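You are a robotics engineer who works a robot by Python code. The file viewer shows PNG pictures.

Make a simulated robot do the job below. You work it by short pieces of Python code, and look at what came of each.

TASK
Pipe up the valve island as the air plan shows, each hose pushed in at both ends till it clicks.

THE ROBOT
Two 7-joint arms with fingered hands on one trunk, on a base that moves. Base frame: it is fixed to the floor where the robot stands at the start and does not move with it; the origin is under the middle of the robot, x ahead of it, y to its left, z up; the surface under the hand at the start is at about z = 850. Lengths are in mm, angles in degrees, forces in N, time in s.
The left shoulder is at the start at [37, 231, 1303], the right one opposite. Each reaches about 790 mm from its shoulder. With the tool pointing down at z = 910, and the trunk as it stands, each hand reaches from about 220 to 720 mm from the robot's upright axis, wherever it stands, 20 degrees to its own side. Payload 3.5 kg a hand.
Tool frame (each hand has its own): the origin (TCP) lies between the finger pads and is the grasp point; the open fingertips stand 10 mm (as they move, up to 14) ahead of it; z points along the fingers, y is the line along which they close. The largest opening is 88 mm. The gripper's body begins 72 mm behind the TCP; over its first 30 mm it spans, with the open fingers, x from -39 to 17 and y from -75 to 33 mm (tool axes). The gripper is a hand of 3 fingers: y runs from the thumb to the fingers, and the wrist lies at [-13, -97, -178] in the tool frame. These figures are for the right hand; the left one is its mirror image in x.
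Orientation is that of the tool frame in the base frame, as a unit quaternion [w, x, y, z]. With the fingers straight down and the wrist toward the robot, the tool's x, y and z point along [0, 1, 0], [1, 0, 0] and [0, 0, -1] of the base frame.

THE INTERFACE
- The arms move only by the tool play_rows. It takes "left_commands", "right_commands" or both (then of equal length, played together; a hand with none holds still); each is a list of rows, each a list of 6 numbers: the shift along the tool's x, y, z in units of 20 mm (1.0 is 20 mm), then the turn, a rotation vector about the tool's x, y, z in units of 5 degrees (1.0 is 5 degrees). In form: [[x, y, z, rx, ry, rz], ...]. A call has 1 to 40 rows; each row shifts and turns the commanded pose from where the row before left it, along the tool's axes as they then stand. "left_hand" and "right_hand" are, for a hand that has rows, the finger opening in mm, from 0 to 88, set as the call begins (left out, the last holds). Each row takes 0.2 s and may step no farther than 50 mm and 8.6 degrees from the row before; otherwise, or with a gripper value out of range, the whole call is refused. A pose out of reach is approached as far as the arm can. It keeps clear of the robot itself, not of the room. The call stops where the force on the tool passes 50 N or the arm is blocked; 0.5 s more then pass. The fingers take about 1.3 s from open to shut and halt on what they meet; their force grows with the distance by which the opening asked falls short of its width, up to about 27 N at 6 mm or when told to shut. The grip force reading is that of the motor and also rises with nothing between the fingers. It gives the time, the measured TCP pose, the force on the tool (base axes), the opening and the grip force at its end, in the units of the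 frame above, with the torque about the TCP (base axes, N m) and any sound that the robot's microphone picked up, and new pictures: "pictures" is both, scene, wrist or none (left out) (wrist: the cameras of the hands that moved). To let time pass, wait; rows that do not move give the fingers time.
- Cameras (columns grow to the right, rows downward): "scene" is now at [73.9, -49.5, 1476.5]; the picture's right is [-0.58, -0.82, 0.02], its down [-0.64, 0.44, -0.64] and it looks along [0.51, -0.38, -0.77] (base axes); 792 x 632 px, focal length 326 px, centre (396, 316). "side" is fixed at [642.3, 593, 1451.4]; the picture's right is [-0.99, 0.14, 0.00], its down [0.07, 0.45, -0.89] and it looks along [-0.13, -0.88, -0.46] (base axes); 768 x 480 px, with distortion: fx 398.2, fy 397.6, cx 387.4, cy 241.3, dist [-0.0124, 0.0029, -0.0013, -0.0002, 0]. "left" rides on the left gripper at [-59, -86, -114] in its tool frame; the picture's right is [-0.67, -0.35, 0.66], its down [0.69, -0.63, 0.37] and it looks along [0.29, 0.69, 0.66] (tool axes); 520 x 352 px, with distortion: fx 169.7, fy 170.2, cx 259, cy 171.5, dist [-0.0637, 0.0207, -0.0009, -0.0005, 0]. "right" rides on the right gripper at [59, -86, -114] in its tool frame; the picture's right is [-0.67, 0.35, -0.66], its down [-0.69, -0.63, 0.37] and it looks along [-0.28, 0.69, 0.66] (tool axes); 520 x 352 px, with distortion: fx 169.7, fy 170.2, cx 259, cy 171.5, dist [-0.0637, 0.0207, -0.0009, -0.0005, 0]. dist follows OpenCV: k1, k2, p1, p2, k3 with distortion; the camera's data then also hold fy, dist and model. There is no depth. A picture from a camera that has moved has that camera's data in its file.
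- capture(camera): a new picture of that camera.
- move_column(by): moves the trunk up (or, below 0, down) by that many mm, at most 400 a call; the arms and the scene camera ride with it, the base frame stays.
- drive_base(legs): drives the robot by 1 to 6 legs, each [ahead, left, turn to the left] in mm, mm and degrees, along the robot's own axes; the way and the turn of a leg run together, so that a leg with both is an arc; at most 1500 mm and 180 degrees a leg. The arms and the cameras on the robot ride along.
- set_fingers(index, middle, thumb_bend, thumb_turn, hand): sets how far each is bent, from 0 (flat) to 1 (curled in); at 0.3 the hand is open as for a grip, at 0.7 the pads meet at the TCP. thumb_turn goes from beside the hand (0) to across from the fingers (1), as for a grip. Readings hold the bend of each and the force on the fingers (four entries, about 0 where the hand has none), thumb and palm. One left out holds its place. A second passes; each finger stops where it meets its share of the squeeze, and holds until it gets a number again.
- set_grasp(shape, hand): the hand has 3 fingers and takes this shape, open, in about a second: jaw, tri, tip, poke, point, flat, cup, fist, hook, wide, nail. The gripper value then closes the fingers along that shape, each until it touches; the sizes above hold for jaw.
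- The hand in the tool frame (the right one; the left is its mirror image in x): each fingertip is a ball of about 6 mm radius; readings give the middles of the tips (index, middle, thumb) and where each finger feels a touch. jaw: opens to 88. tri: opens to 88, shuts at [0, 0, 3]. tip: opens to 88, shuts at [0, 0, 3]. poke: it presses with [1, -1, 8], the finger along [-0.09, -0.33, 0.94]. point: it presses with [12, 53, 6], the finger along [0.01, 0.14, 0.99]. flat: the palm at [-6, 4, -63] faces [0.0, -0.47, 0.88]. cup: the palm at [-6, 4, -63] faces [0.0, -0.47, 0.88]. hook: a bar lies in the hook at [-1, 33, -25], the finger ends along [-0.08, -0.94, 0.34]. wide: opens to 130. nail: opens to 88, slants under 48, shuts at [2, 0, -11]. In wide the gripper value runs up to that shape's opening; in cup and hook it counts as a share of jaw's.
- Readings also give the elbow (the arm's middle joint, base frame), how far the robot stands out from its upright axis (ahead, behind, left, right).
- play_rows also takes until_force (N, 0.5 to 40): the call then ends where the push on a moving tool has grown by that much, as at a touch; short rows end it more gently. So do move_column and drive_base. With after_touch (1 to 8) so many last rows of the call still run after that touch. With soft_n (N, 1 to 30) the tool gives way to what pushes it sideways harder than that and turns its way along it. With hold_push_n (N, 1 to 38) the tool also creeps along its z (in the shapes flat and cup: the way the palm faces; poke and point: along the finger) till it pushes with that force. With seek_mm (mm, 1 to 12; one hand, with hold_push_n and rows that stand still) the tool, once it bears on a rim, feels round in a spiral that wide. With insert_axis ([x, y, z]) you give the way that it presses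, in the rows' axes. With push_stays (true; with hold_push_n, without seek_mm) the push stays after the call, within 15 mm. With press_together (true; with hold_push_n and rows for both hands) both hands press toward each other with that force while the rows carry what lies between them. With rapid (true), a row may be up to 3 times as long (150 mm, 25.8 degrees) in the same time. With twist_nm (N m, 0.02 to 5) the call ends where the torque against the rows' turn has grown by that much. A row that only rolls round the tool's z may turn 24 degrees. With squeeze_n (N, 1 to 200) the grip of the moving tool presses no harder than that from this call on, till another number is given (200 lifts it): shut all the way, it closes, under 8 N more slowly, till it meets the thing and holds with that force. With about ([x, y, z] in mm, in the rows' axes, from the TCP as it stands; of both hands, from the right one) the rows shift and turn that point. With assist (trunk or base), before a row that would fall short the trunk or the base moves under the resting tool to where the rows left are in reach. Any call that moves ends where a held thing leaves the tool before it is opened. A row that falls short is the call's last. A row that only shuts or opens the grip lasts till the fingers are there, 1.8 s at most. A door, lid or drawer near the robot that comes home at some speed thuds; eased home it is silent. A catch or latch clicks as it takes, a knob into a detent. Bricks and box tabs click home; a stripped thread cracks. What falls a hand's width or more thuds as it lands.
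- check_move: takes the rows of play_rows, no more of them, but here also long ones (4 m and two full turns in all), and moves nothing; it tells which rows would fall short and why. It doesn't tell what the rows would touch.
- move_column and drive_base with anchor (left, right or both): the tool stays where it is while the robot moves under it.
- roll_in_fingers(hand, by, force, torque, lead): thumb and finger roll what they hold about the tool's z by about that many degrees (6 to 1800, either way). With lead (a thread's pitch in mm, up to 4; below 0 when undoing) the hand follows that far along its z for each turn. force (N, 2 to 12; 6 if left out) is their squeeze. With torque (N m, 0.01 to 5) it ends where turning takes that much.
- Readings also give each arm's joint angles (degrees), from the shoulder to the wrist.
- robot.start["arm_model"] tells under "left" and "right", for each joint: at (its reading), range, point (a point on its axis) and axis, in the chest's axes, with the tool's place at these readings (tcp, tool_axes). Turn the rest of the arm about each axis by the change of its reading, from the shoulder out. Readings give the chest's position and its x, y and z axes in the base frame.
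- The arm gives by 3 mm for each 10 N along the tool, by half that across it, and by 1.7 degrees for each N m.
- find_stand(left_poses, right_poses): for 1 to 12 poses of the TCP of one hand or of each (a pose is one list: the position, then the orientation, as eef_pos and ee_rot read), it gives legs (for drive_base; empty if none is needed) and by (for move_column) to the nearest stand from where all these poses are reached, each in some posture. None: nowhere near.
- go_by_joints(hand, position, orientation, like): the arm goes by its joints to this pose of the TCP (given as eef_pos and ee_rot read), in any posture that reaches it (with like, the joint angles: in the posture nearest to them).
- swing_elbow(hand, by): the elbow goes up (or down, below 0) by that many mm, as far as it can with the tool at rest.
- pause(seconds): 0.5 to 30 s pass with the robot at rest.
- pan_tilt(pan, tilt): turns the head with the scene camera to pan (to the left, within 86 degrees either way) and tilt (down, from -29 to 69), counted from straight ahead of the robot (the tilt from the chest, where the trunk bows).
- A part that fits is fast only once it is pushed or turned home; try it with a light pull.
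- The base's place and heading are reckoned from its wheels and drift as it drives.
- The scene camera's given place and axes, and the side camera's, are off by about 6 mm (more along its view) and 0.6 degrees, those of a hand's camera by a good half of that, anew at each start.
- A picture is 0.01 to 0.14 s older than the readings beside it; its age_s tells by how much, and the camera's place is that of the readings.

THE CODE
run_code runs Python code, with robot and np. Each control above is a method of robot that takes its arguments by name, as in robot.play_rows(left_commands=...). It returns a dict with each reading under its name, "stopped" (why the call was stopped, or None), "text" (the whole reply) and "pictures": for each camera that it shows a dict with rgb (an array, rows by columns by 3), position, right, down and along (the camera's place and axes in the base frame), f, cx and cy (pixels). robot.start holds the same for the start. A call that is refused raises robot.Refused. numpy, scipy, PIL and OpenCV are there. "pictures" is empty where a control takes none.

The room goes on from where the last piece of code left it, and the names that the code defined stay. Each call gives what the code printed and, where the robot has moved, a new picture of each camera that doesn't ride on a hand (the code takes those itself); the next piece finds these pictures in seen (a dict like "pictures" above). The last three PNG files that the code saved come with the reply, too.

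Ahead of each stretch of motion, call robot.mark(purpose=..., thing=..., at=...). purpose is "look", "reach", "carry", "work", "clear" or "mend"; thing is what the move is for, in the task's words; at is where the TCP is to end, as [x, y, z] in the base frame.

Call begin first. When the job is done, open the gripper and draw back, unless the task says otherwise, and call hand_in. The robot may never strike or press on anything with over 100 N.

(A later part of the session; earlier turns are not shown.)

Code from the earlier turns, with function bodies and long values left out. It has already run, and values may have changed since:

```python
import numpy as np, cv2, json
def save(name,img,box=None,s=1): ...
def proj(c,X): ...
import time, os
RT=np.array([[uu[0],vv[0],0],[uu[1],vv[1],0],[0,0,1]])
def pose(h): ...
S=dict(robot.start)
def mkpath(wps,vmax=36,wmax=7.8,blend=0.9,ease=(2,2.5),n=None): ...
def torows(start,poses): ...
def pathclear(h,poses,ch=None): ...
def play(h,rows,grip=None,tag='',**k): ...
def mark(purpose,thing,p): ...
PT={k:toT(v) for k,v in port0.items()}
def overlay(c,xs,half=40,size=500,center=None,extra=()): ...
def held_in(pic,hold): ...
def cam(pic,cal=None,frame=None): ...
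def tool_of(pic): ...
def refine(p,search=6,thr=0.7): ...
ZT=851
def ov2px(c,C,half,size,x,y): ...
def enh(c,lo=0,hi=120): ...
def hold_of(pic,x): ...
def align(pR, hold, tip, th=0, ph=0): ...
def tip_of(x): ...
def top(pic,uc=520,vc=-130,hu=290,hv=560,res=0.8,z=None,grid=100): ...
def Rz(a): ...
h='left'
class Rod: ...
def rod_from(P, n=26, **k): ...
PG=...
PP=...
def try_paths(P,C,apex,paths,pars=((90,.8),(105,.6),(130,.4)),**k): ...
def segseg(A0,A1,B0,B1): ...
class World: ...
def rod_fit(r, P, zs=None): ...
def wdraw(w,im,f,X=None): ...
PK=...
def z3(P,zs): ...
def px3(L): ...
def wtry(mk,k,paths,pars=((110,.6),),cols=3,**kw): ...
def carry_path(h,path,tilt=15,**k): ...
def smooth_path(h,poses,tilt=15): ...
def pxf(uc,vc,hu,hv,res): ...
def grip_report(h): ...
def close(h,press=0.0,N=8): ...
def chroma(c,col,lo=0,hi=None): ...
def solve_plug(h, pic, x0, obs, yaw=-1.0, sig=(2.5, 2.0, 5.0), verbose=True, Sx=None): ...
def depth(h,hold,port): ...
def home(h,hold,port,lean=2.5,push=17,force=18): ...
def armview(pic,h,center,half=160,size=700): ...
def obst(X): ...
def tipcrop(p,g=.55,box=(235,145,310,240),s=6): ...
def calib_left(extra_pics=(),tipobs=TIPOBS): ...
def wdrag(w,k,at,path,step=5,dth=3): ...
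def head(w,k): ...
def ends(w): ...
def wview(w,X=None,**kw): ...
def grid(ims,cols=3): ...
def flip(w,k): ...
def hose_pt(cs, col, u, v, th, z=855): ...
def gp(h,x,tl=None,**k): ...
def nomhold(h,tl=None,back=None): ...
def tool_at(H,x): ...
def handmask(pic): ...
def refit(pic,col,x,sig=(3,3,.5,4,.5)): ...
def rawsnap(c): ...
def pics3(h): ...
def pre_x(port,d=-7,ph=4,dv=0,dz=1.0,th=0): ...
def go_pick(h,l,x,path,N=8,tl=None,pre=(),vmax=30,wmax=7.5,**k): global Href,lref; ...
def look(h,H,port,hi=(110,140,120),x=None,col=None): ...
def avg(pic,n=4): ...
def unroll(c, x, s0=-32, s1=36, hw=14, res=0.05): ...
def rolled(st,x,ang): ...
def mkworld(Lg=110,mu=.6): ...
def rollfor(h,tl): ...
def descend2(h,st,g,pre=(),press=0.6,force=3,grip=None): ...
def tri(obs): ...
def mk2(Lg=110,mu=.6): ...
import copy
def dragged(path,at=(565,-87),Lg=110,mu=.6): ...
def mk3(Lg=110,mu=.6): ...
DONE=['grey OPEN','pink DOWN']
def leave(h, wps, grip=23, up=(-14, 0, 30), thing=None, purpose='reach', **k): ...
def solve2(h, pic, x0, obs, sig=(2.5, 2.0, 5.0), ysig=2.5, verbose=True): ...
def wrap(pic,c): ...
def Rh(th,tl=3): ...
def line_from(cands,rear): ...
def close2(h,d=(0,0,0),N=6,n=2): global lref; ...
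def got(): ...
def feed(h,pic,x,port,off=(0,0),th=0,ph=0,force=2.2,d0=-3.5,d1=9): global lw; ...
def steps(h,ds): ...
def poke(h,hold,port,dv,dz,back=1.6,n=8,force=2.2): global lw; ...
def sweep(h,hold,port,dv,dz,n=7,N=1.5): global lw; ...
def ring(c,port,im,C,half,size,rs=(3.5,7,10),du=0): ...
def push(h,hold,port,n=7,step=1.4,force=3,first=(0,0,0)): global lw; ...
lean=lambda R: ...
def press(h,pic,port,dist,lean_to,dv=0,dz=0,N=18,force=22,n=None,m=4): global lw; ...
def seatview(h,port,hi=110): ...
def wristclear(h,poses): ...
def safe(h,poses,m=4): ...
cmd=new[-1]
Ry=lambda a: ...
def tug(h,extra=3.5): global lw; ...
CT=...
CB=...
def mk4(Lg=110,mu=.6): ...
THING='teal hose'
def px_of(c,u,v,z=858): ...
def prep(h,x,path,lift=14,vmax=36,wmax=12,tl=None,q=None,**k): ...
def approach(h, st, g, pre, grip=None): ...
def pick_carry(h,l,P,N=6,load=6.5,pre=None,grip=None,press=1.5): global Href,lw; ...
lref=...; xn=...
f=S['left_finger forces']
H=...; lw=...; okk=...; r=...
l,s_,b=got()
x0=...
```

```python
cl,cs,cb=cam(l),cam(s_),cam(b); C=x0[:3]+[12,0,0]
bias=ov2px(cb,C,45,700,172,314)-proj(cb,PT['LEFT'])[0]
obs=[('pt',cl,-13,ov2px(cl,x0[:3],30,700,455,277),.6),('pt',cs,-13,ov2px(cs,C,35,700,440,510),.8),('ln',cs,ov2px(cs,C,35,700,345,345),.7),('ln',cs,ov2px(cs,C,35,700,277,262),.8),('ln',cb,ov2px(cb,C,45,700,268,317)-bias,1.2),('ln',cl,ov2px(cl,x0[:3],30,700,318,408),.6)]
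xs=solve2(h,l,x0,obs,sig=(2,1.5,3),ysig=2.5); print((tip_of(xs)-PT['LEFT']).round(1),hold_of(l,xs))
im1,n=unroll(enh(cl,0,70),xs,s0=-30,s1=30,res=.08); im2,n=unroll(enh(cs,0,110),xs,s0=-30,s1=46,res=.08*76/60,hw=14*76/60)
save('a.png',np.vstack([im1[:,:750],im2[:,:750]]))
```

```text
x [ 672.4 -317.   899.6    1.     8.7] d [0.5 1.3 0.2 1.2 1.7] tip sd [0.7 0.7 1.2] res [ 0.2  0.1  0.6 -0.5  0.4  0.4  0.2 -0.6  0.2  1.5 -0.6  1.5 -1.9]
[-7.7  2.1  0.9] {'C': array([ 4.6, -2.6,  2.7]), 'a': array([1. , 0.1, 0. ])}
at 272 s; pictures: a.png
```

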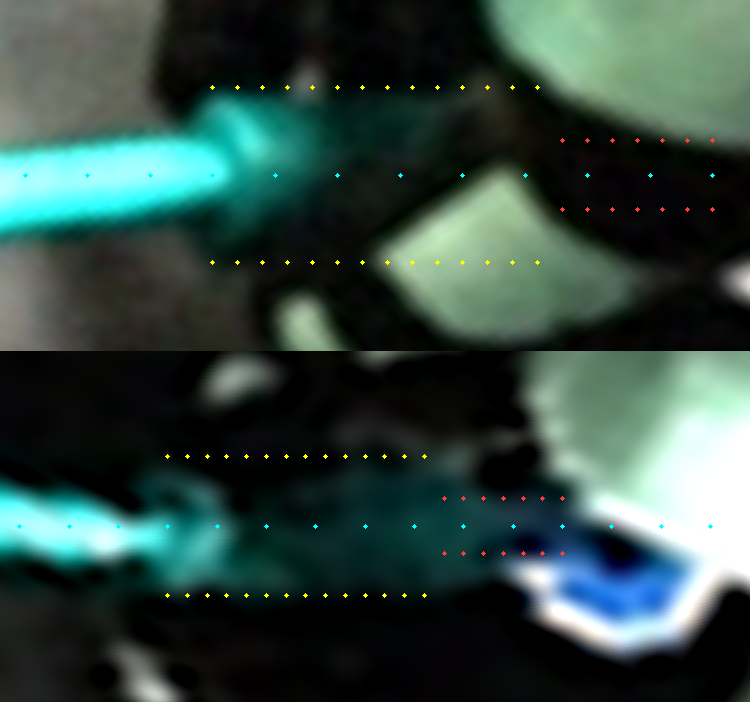

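```python
def feed(h,pic,x,port,off=(0,0),th=0,ph=None,force=2.6,d0=-4.2,level=True,dl=0):
    # align, creep to 2 mm past the rim (it is met at -1.5), then raise the hand so the stem comes level
    global lw
    hold=hold_of(pic,x); st=tool_of(pic); dd=(tip_of(x)-PT[port])[0]; ph=x[4] if ph is None else ph
    ds=[min(d0-.6,(dd+d0)/2),d0]+list(np.arange(d0+1.3,.8,1.15)); poses=[align(st,hold,PT[port]+[d,off[0],off[1]],th,ph) for d in ds]
    p,R=poses[-1]; rise=max(0,np.sin(np.radians(ph-1))*30) if level else 0
    for k in (1,2,3,4): poses.append((p+[1.2*k,0,rise*k/4],Ry(dl*k/4)@R))
    if not safe(h,poses): return hold,None
    r=play(h,torows(st,poses),until_force=force,pictures='wrist'); lw=wrap(r['pictures'][h],h); refine(lw); d=tip_of(held_in(lw,hold))-PT[port]; print('  tip at',d.round(1),S.get('heard'),'rows',np.round(ds,1).tolist()); grip_report(h); return hold,d
mark('work','teal hose into FANNER LEFT',PT['LEFT']-[16,0,0])
hold,d=feed(h,l,xs,'LEFT',off=(0.2,-.1),th=0.5,dl=1.5)
```

```text
clear (12, 'island', 3) wrist 12.8 
left T [ 675.3 -322.   900.8] q [  45.   62.  -44.   75. -113.   51.  138.] elbow [ 494.   17. 1124.] F [-1.7  0.2 -1. ] w 8.1 gf 6.3 t 274.8
  STOPPED stopped in row 9 (left hand): the force on the tool changed by as much as was asked; the commanded pose now lies on the row's line, as far along as the tool got
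   {'left_touch': [[-5.3, 4.3, 4.2], [8.7, 4.8, 4.0], [-0.7, -8.6, 2.8]], "left joints allow a turn about the tool's z of": [60.0, -30.0], 'stopped in row 9 (left hand)': "the force on the tool changed by as much as was asked; the commanded pose now lies on the row's line, as far along as the tool got"}
  tip at [-0.5 -0.   0. ] None rows [-6.0, -4.2, -2.9, -1.8, -0.6, 0.5]
  F [3.5, 3.3, 6.7] tips [[-5.9, 8.3, 2.3], [8.4, 9.2, 4.1], [-0.4, -14.1, 2.5]] touch-tip [[0.6, -4.0, 1.9], [0.3, -4.4, -0.1], [-0.3, 5.5, 0.3]]
at 275 s; pictures: scene, side
```

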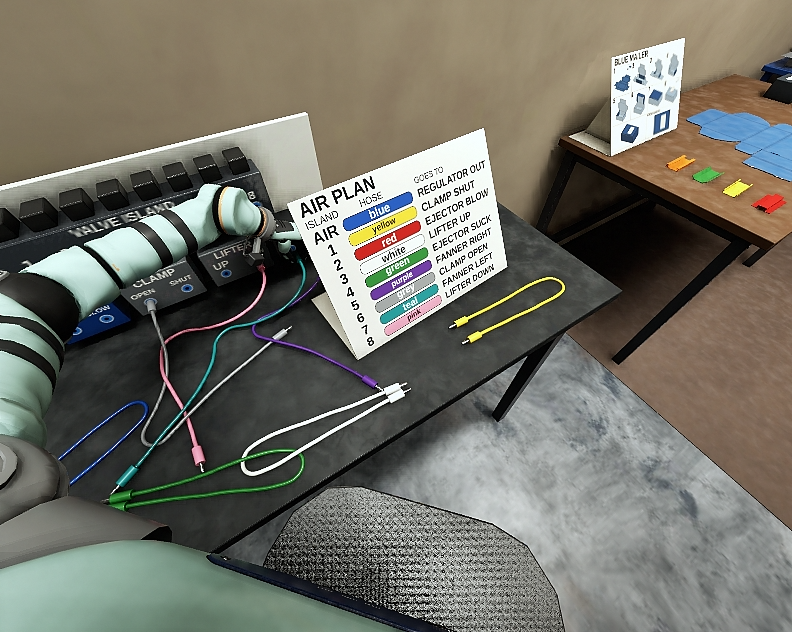

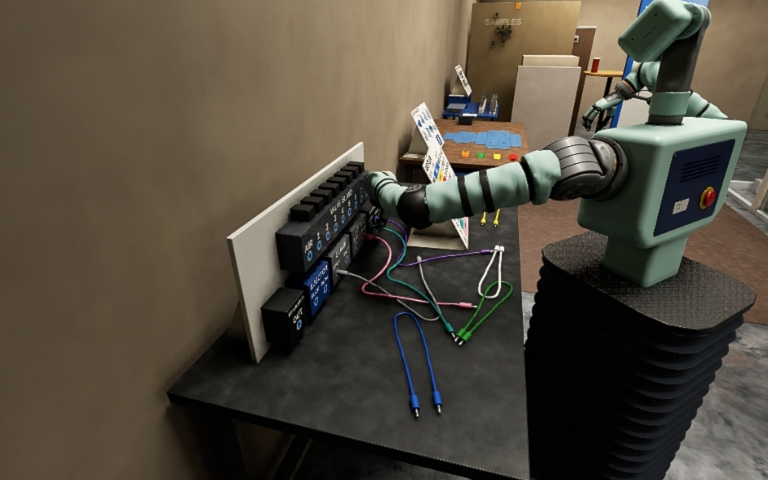

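```python
l,s_,b=got(); x0=look(h,hold,'LEFT')
```

```text
nominal [ 679.7 -318.7  898.5    0.2    8.9] tip [-0.5 -0.   0. ]
at 275 s; pictures: a.png, b.png
```

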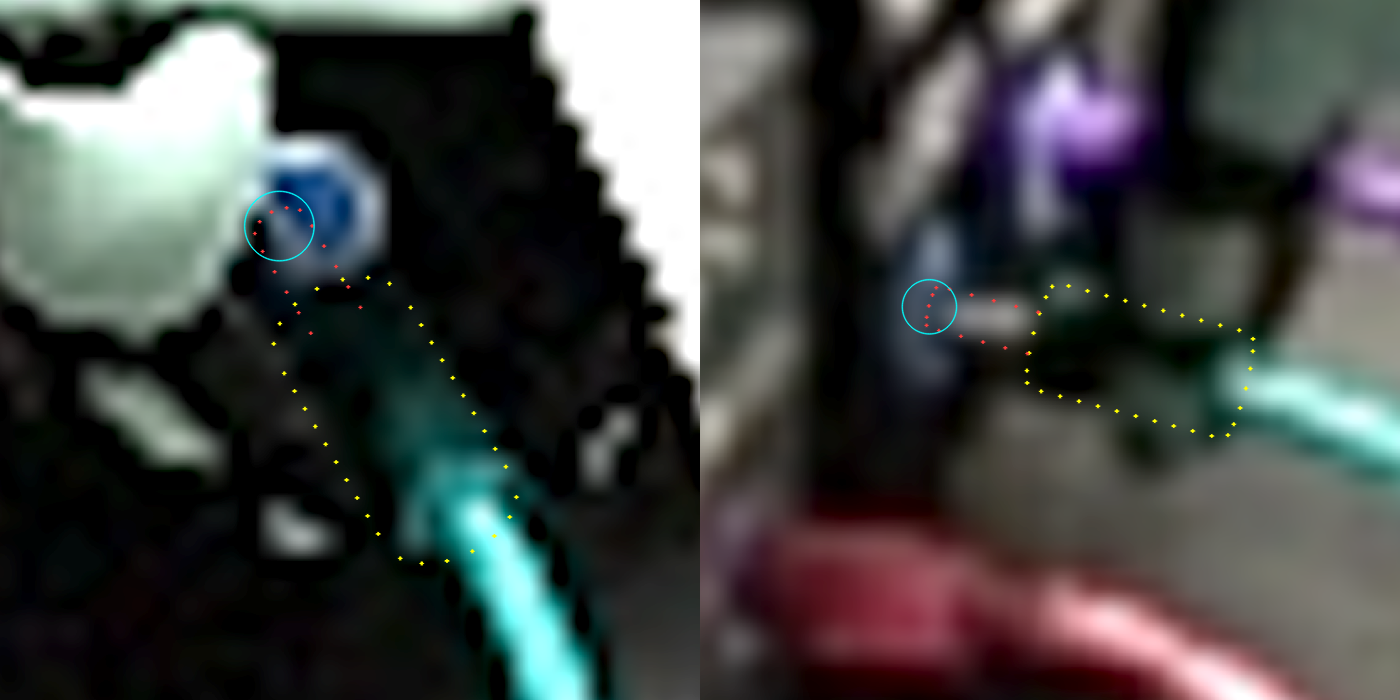

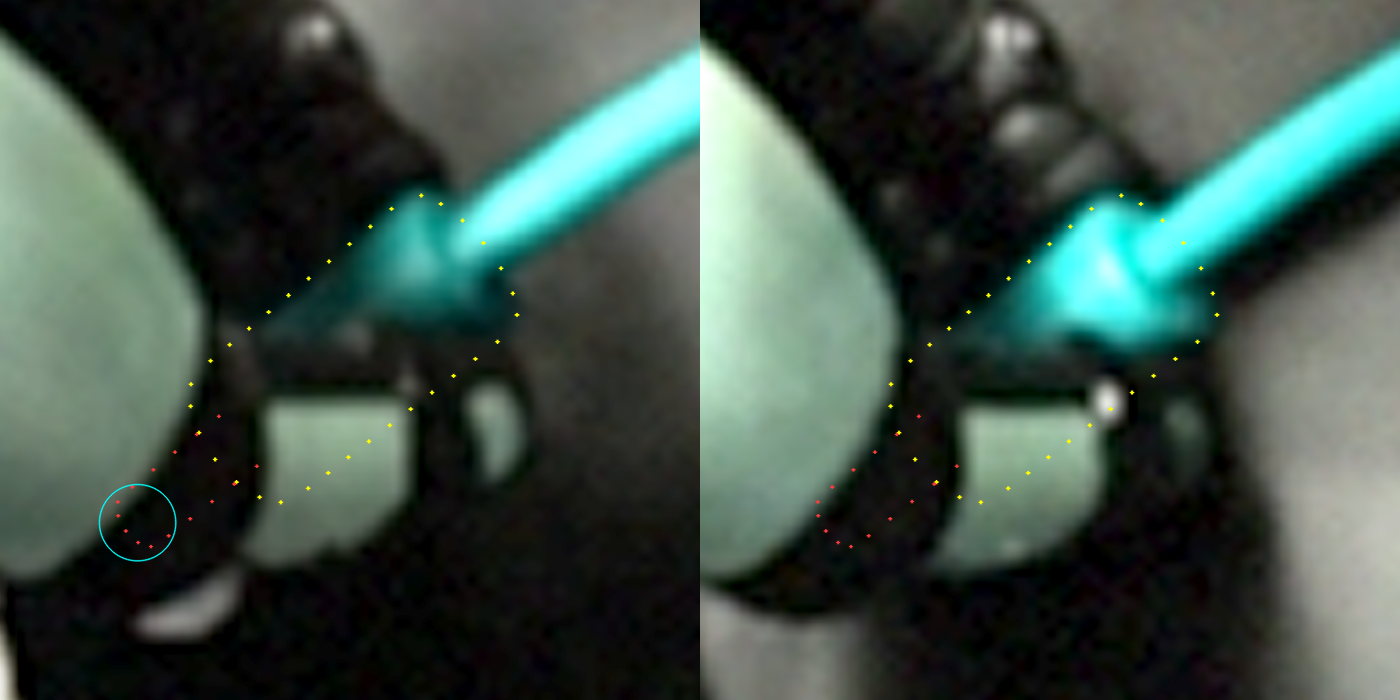

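```python
def level(h,pic,hold,port,rise,fwd=6.5,dl=2,dv=0,force=5,n=6):
    global lw
    st=tool_of(pic); new=[]
    for k in range(1,n+1):
        a=min(1,k/4); new.append((st[0]+[fwd*(k/n)**1.3,dv*a,rise*a],Ry(dl*k/n)@st[1]))
    if not safe(h,new): return None
    r=play(h,torows(st,new),until_force=force,pictures='wrist'); lw=wrap(r['pictures'][h],h); refine(lw); d=tip_of(held_in(lw,hold))-PT[port]; print('  tip at',d.round(1),S.get('heard')); grip_report(h); return d
d=level(h,l,hold,'LEFT',3.6)
```

```text
clear (12, 'island', 3) wrist 13.8 
left T [ 679.2 -321.6  903.7] q [  45.   62.  -44.   76. -115.   50.  140.] elbow [ 495.   20. 1122.] F [-3.5  0.7  0.6] w 8.5 gf 6.4 t 276.7
  STOPPED stopped in row 6 (left hand): the force on the tool changed by as much as was asked; the commanded pose now lies on the row's line, as far along as the tool got
   {'left_touch': [[-4.9, 3.7, 3.3], [9.4, 3.7, 5.0], [-1.2, -9.4, 3.1]], "left joints allow a turn about the tool's z of": [60.0, -30.0], 'stopped in row 6 (left hand)': "the force on the tool changed by as much as was asked; the commanded pose now lies on the row's line, as far along as the tool got"}
  tip at [ 4.3 -0.3  4.4] None
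  F [2.9, 2.8, 6.6] tips [[-4.9, 7.9, 3.3], [8.4, 9.2, 4.1], [-0.4, -14.1, 2.5]] touch-tip [[0.0, -4.2, 0.0], [1.0, -5.5, 0.9], [-0.8, 4.7, 0.6]]
at 277 s; pictures: scene, side
```

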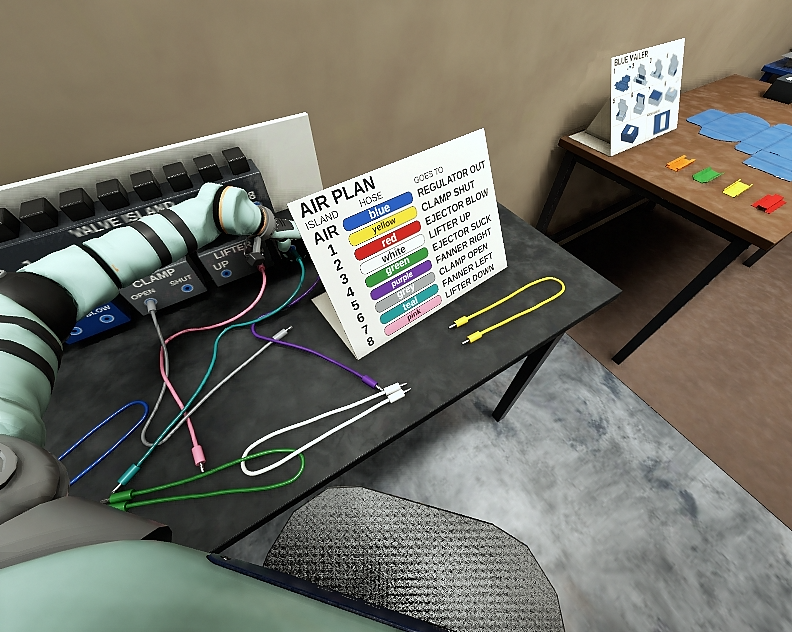

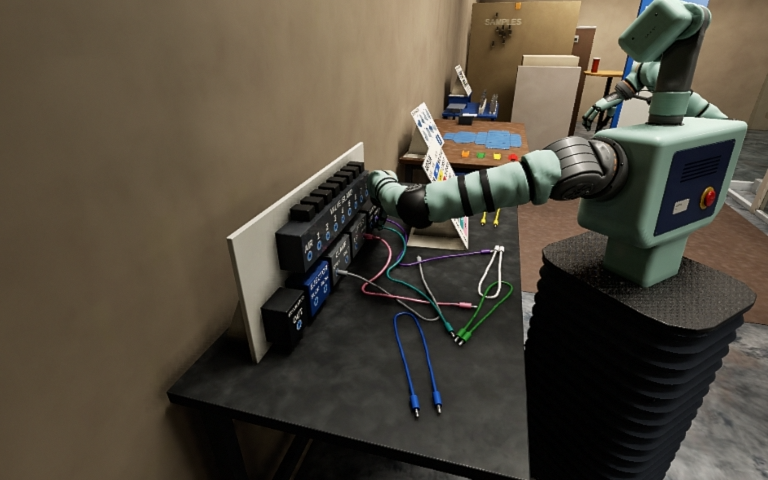

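```python
def inview(h,port,dep=3,hi=(110,140)):
    # a level plug whose stem is 'dep' past the rim
    xr=np.r_[PT[port]+[-29.5+dep,0,0],0,0]; ex=[(PT[port],3.5)]
    save('a.png',np.hstack([overlay(enh(cam(l),0,hi[0]),[xr],30,600,center=xr[:3],extra=ex),overlay(enh(cam(s_),0,hi[1]),[xr],30,600,center=xr[:3]+[5,0,0],extra=ex)])); print('level plug in tool',hold_of(l,xr)['C'].round(1),'lean',round(lean(tool_of(l)[1]),1)); return xr
l,s_,b=got(); xr=inview(h,'LEFT')
```

```text
level plug in tool [ 1.7 -3.4  1.2] lean 12.7
at 277 s; pictures: a.png
```

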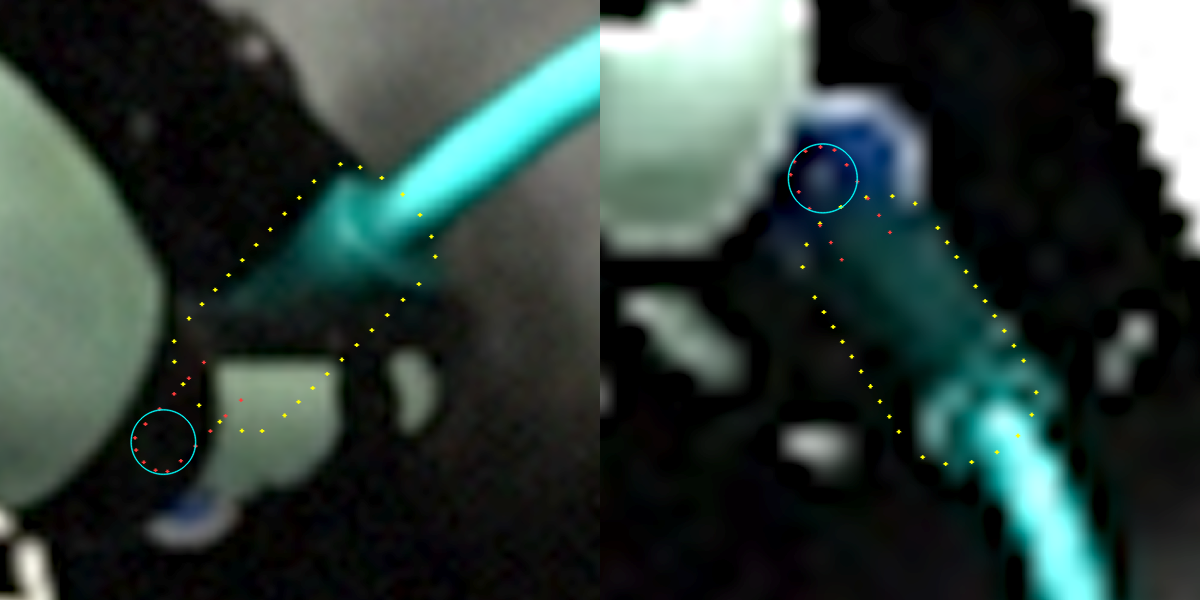

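```python
def press(h,pic,port,dist,lean_to,dv=0,dz=0,N=25,force=24,m=4):
    global lw,cmd
    st=tool_of(pic); n=int(np.ceil(dist/4.6)); dl=max(0,lean_to-lean(st[1])); fs=[(0.02,.25)]+[((i+1)/n,min(1,.25+.75*(i+1)/(n-.5))) for i in range(n)]
    new=[(st[0]+np.array([dist*f,dv*min(1,2*g),dz*min(1,2*g)]),Ry(dl*g)@st[1]) for f,g in fs]
    wc=wristclear(h,new); c=pathclear(h,new[:max(2,n-1)]); print('  wrist',round(wc,1),c[0])
    if wc<m or (c[0][0]<3 and c[0][1]!='low' and not(c[0][1]=='island' and PT[port][2]>1000)): print('NOT CLEAR'); return None
    r=play(h,torows(st,new),until_force=force,squeeze_n=N,grip=0,pictures='wrist'); cmd=new[-1]; lw=wrap(r['pictures'][h],h); grip_report(h); print('heard',r.get('heard')); return r.get('heard')
hd=press(h,l,'LEFT',22,18.5,dv=.3,dz=1.2,force=21)
if hd: tug(h)
seatview(h,'LEFT')
```

```text
wrist 10.8 (3, 'low', 6)
left T [ 688.2 -321.4  909.7] q [  45.   62.  -44.   77. -120.   47.  142.] elbow [ 494.   22. 1125.] F [-11.    3.2   5.3] w 4.6 gf 25.3 t 278.7
  STOPPED stopped in row 6 (left hand): the force on the tool changed by as much as was asked; the commanded pose now lies on the row's line, as far along as the tool got
   {'left_touch': [[-4.9, 4.5, 3.6], [6.2, 4.1, 7.1], [-6.5, -11.0, 4.1]], "left joints allow a turn about the tool's z of": [60.0, -20.0], 'stopped in row 6 (left hand)': "the force on the tool changed by as much as was asked; the commanded pose now lies on the row's line, as far along as the tool got"}
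  F [14.3, 9.1, 26.3] tips [[-5.2, 6.9, 3.5], [7.9, 5.7, 2.4], [-7.0, -12.9, 1.9]] touch-tip [[0.3, -2.4, 0.1], [-1.7, -1.6, 4.7], [0.5, 1.9, 2.2]]
heard None
at 279 s; pictures: scene, side, b.png
```

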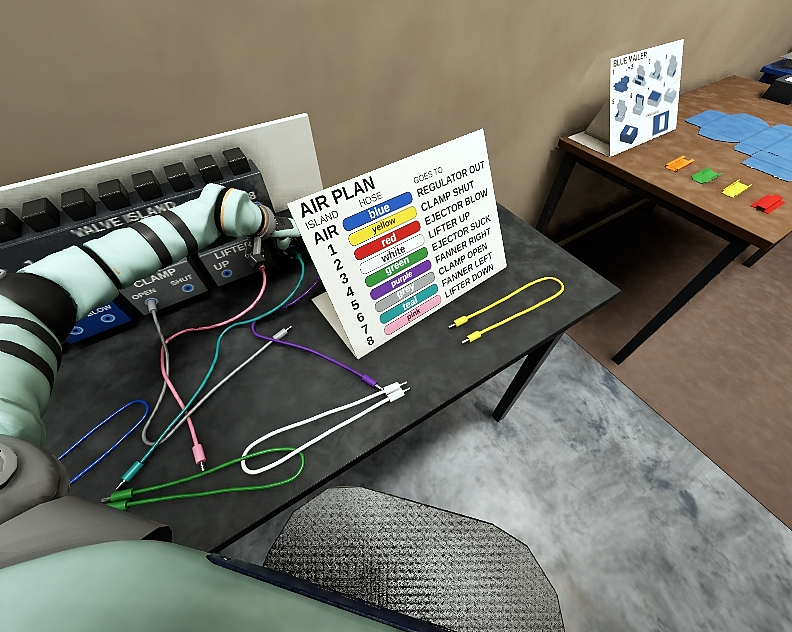

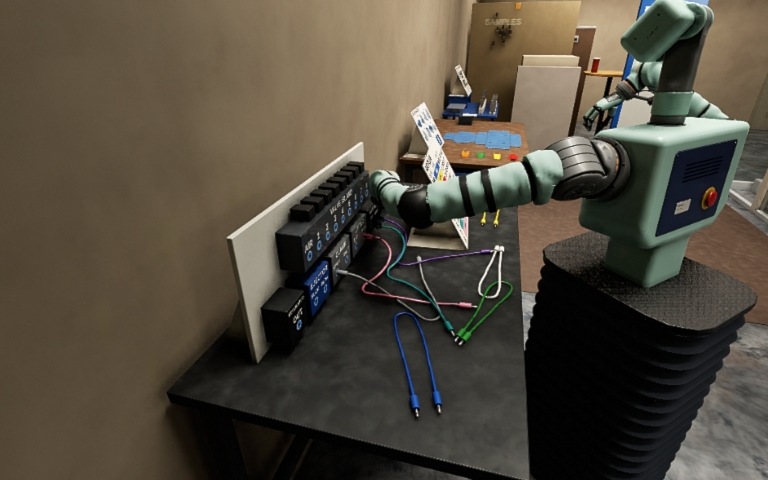

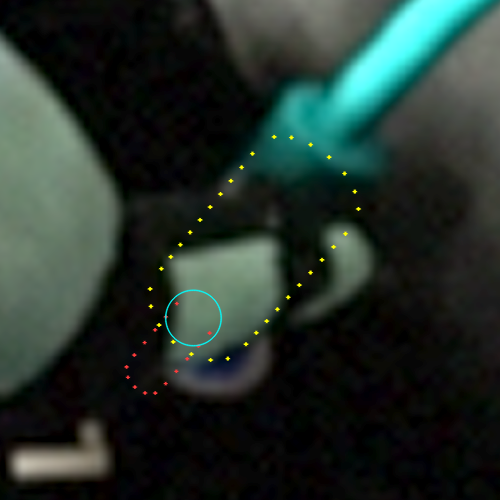

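```python
def ease(h,back,dz=0,dv=0,dth=0):
    global lw
    F=np.array(S[h+'_ft_force'])@RT; st=pose(h); u0=min(0,F[0])*.5
    ps=[(st[0]+[u0,0,0],st[1]),(st[0]+[u0-.5,0,0],st[1]),(st[0]+[u0-back*.55,dv*.6,dz*.6],Rz(dth*.6)@st[1]),(st[0]+[u0-back,dv,dz],Rz(dth)@st[1])]
    r=play(h,torows(st,ps),grip=18,pictures='wrist'); lw=wrap(r['pictures'][h],h); grip_report(h)
ease(h,8.5,dz=-1.7,dv=1.5,dth=-4)
```

```text
left T [ 679.6 -319.   904.6] q [  43.   63.  -44.   79. -117.   46.  138.] elbow [ 487.   27. 1126.] F [0.1 0.6 0.1] w 20.1 gf 0.0 t 280.1
   {"left joints allow a turn about the tool's z of": [70.0, -30.0]}
  F [0.0, 0.0, 0.0] tips [[-5.6, 14.8, 2.8], [9.2, 14.5, 2.5], [-1.0, -16.6, 1.3]] touch-tip [None, None, None]
at 280 s; pictures: scene, side
```

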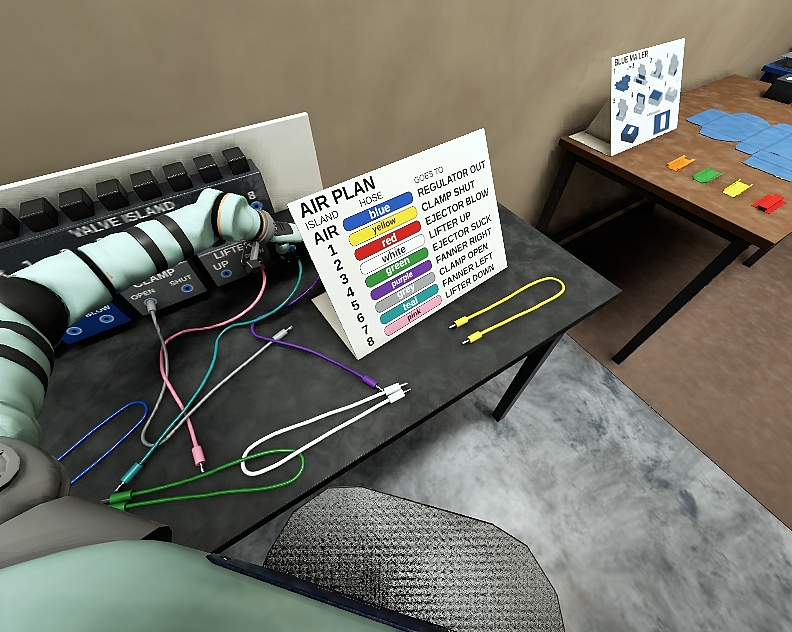

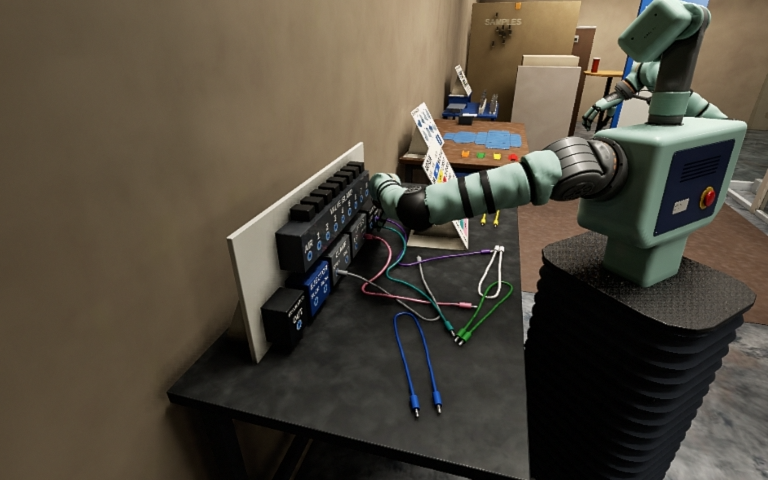

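```python
l,s_,b=got(); xr=inview(h,'LEFT',7); print(hold_of(l,xr)['a'].round(2).tolist())
```

```text
level plug in tool [ 5.1 -1.1  3. ] lean 18.2
[0.95, 0.02, 0.31]
at 280 s; pictures: a.png
```

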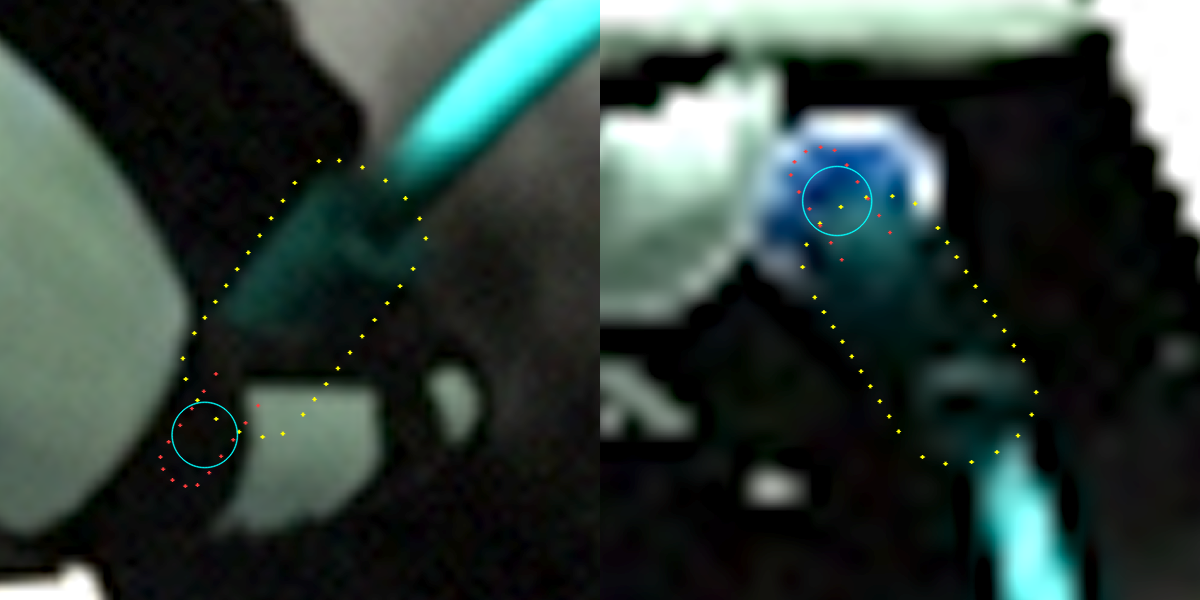

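```python
def regrip_press(h,pic,port,shift=(0,0,0),dist=19,N=24,force=26,kz=-.3,m=5):
    global lw,cmd
    st=tool_of(pic); p1=st[0]+np.array(shift,float); n=int(np.ceil(dist/3.9)); ds=[dist*(i+1)/n for i in range(n)]
    for dl in np.arange(0,9,.5):
        new=[(p1,Ry(dl*.2)@st[1]),(p1,Ry(dl*.4)@st[1]),(p1+[.6,0,0],Ry(dl*.4)@st[1])]+[(p1+[d,0,kz*min(d,9)],Ry(dl*(.4+.6*d/dist))@st[1]) for d in ds]
        if wristclear(h,new)>=m: break
    print('  lean +',dl,'wrist',round(wristclear(h,new),1))
    if wristclear(h,new)<m: return None
    r=play(h,torows(st,new),grip=0,squeeze_n=N,until_force=force,pictures='wrist'); cmd=new[-1]; lw=wrap(r['pictures'][h],h); grip_report(h); print('heard',r.get('heard')); return r.get('heard')
hd=regrip_press(h,l,'LEFT',(-.5,0,-.4))
if hd: tug(h)
seatview(h,'LEFT')
```

```text
lean + 0.0 wrist 6.8
left T [ 689.5 -322.   902. ] q [  45.   61.  -44.   74. -113.   47.  132.] elbow [ 490.   14. 1120.] F [-19.2  -0.1   0.7] w 7.2 gf 24.2 t 282.6
   {'left_touch': [[-4.7, 3.7, 2.7], [7.3, 3.8, 3.6], [-3.2, -9.6, 0.5]], "left joints allow a turn about the tool's z of": [60.0, -20.0], 'heard': 'snap'}
  F [14.2, 10.0, 21.7] tips [[-4.5, 6.1, 2.4], [6.8, 6.7, 3.3], [-4.6, -13.2, 2.1]] touch-tip [[-0.2, -2.4, 0.3], [0.5, -2.9, 0.3], [1.4, 3.6, -1.6]]
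heard snap
left T [ 687.1 -319.6  901.1] q [  44.   63.  -44.   77. -116.   46.  136.] elbow [ 491.   25. 1121.] F [4.4 0.4 1.4] w 7.0 gf 24.1 t 283.6
   {'left_mean force': [3.66, -1.85, 1.92], 'left_touch': [[-4.1, 4.7, 0.6], [7.2, 4.9, 2.0], [0.2, -8.7, -0.2]], 'right_mean force': [-0.19, 0.04, -0.01], "left joints allow a turn about the tool's z of": [70.0, -30.0]}
  pull [ 4.1 -0.2  1.9] None
at 284 s; pictures: scene, side, b.png
```

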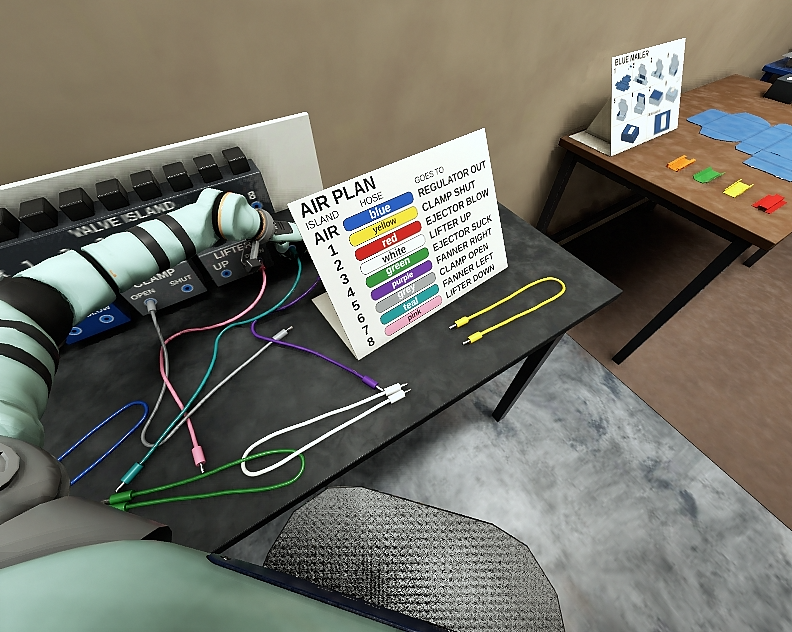

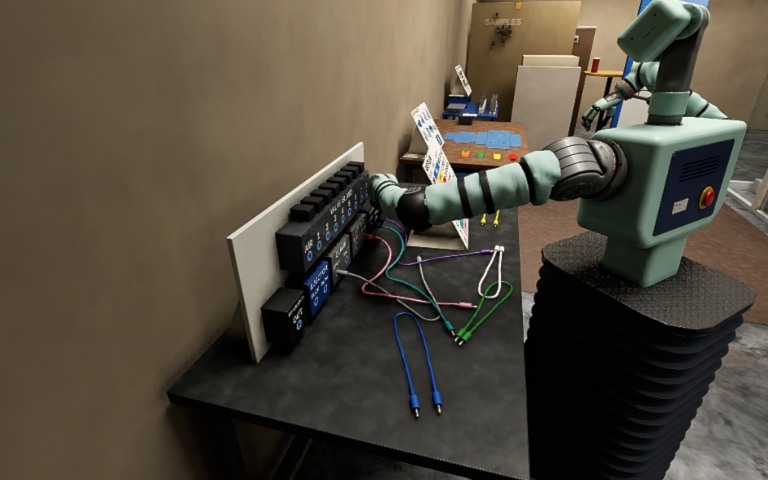

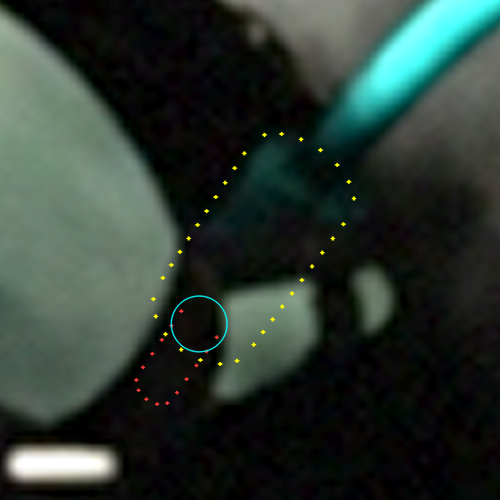

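```python
DONE.append('teal LEFT')
s_=avg(rawsnap('scene'),4); refine(s_); b=avg(rawsnap('side'),3)
save('a.png',top(s_,470,-110,240,330,0.5,grid=50)); save('b.png',top(s_,315,-110,60,80,0.16,grid=20))
```

```text
at 284 s; pictures: a.png, b.png
```

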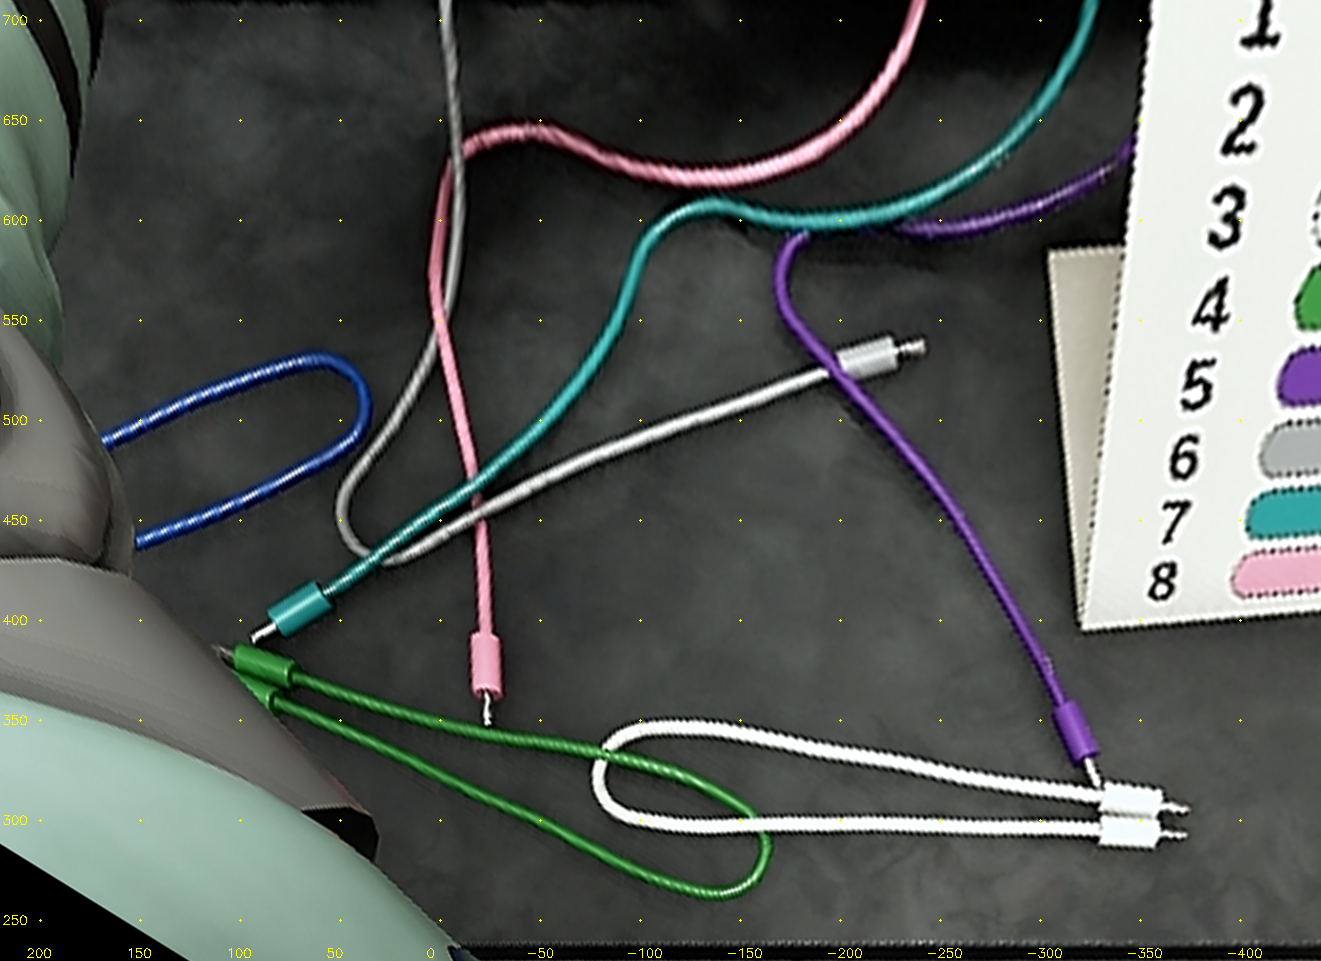

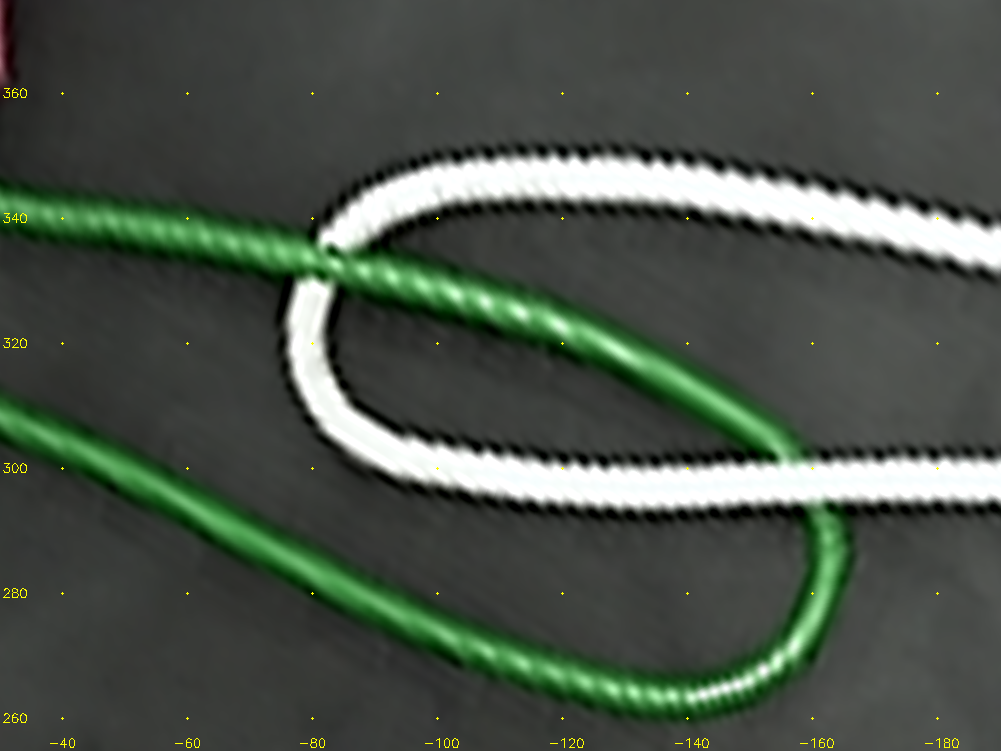

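```python
cs=cam(s_)
def lift3(L,uc=470,vc=-110,hu=240,hv=330,res=.5,c=None):
    c=c or cs; o=[]
    for x,y,z in L:
        p=np.array([uc+hu-y*res,vc+hv-x*res,ZT+5]); d=p-c['position']; o.append(c['position']+d*(ZT+z-c['position'][2])/d[2])
    return o
CUR={}
CUR['teal']=np.array([(681,-318.6,903)]+lift3([(1085,30,47),(1030,120,40),(950,185,32),(860,218,25),(780,215,20),(710,205,18),(660,230,15),(632,280,13),(605,350,10),(550,420,9),(475,485,12),(375,555,14),(325,592,9)]))
CUR['pink']=np.array([(681,-241,903)]+lift3([(905,40,47),(850,120,40),(760,172,33),(680,175,28),(600,155,26),(530,130,26),(470,143,26),(443,200,26),(435,280,24),(455,380,12),(475,480,4),(484,560,4),(485,632,7)]))
CUR['purple']=np.array([(681,-372.6,903),(640,-360,895)]+lift3([(1130,148,36),(1040,205,25),(950,230,16),(870,222,12),(810,235,10),(782,275,10),(795,325,12),(840,375,13),(910,455,8),(980,565,3),(1030,650,4),(1065,705,7)]))
CUR['grey']=np.array([(681,-21,903)]+lift3([(448,30,48),(457,130,40),(458,220,28),(440,330,14),(395,415,6),(352,480,3),(343,520,3),(365,550,3),(400,560,4),(480,513,9),(580,462,6),(700,418,3),(838,367,7)]))
CUR['white']=np.array(lift3([(1100,797,7),(1000,780,4),(880,755,3),(760,733,3),(680,727,3),(625,738,3),(600,770,3),(610,805,4),(650,823,6),(760,825,9),(900,826,5),(1000,828,4),(1100,830,7)]))
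CUR['green']=np.array(lift3([(293,675,7),(380,710,4),(490,735,5),(605,755,9),(690,778,6),(750,810,3),(767,850,3),(748,885,3),(710,893,3),(640,872,3),(500,805,3),(380,750,4),(277,703,7)]))
REST=dict(teal=CT[:,:2],pink=PK,purple=PP[::-1],grey=PG,white=CUR['white'][:,:2],green=CUR['green'][:,:2],blue=CB[:,:2])
FIX=dict(teal='LEFT',pink='DOWN',purple='RIGHT',grey='OPEN')
print({k:round(np.linalg.norm(np.diff(c,axis=0),axis=1).sum()) for k,c in CUR.items()})
def mkw(keys,Lg=110,mu=.6):
    w=World({k:rod_fit(rod_from(REST[k],Lg=Lg,mu=mu),CUR[k]) for k in keys},{k:(PT[FIX[k]]+[-1,0,0],Rz(180)) for k in keys if k in FIX})
    for i in range(10): w.step()
    return w
t0=time.time(); w=mkw(list(CUR)); print(ends(w),time.time()-t0)
kw=dict(uc=470,vc=-110,hu=240,hv=330,res=1.1,pic=s_); W0=w; ims=[wview(w,**kw)]
finU=[(672,-171,903,0),(694,-171,903,0)]
for fl in (0,1):
    t0=time.time(); w=copy.deepcopy(W0)
    if fl: flip(w,'white')
    h0=head(w,'white'); w.carry('white',[(h0[0],h0[1],880,h0[3]),(350,-280,935,-75),(480,-190,960,-35),(620,-171,945,0)]+finU,step=8,dth=4); M=np.array(w.mom); print(fl,ends(w),(np.abs(M).max(0)/1e3).round(),(M[-1]/1e3).round(),round(time.time()-t0)); ims.append(wview(w,**kw))
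save('a.png',grid(ims,3))
```

```text
{'teal': 514, 'pink': 502, 'purple': 527, 'grey': 533, 'white': 528, 'green': 534}
{'teal': [[694, -319, 903, 0], [393, 85, 859, 122]], 'pink': [[694, -241, 903, 0], [360, -9, 862, -176]], 'purple': [[694, -373, 903, 0], [351, -322, 858, -142]], 'grey': [[694, -21, 903, 0], [529, -213, 858, -72]], 'white': [[309, -342, 858, -100], [292, -343, 858, -94]], 'green': [[372, 84, 865, 69], [361, 93, 858, 66]]} 0.8761405944824219
0 {'teal': [[694, -319, 903, 0], [386, 68, 860, 134]], 'pink': [[694, -241, 903, 0], [361, -11, 864, -175]], 'purple': [[694, -373, 903, 0], [351, -324, 858, -144]], 'grey': [[694, -21, 903, 0], [531, -215, 858, -70]], 'white': [[694, -171, 903, 0], [297, -322, 858, -116]], 'green': [[360, 83, 859, 83], [347, 95, 858, 85]]} [ 2. 15. 17.] [ 1.  8. -4.] 8
1 {'teal': [[694, -319, 903, 0], [387, 70, 860, 132]], 'pink': [[694, -241, 903, 0], [360, -5, 863, -180]], 'purple': [[694, -373, 903, 0], [351, -324, 858, -144]], 'grey': [[694, -21, 903, 0], [531, -215, 858, -70]], 'white': [[694, -171, 903, 0], [316, -309, 858, -135]], 'green': [[363, 85, 858, 97], [347, 93, 858, 93]]} [ 7. 14. 13.] [ 7.  7. -5.] 6
at 284 s; pictures: a.png
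```

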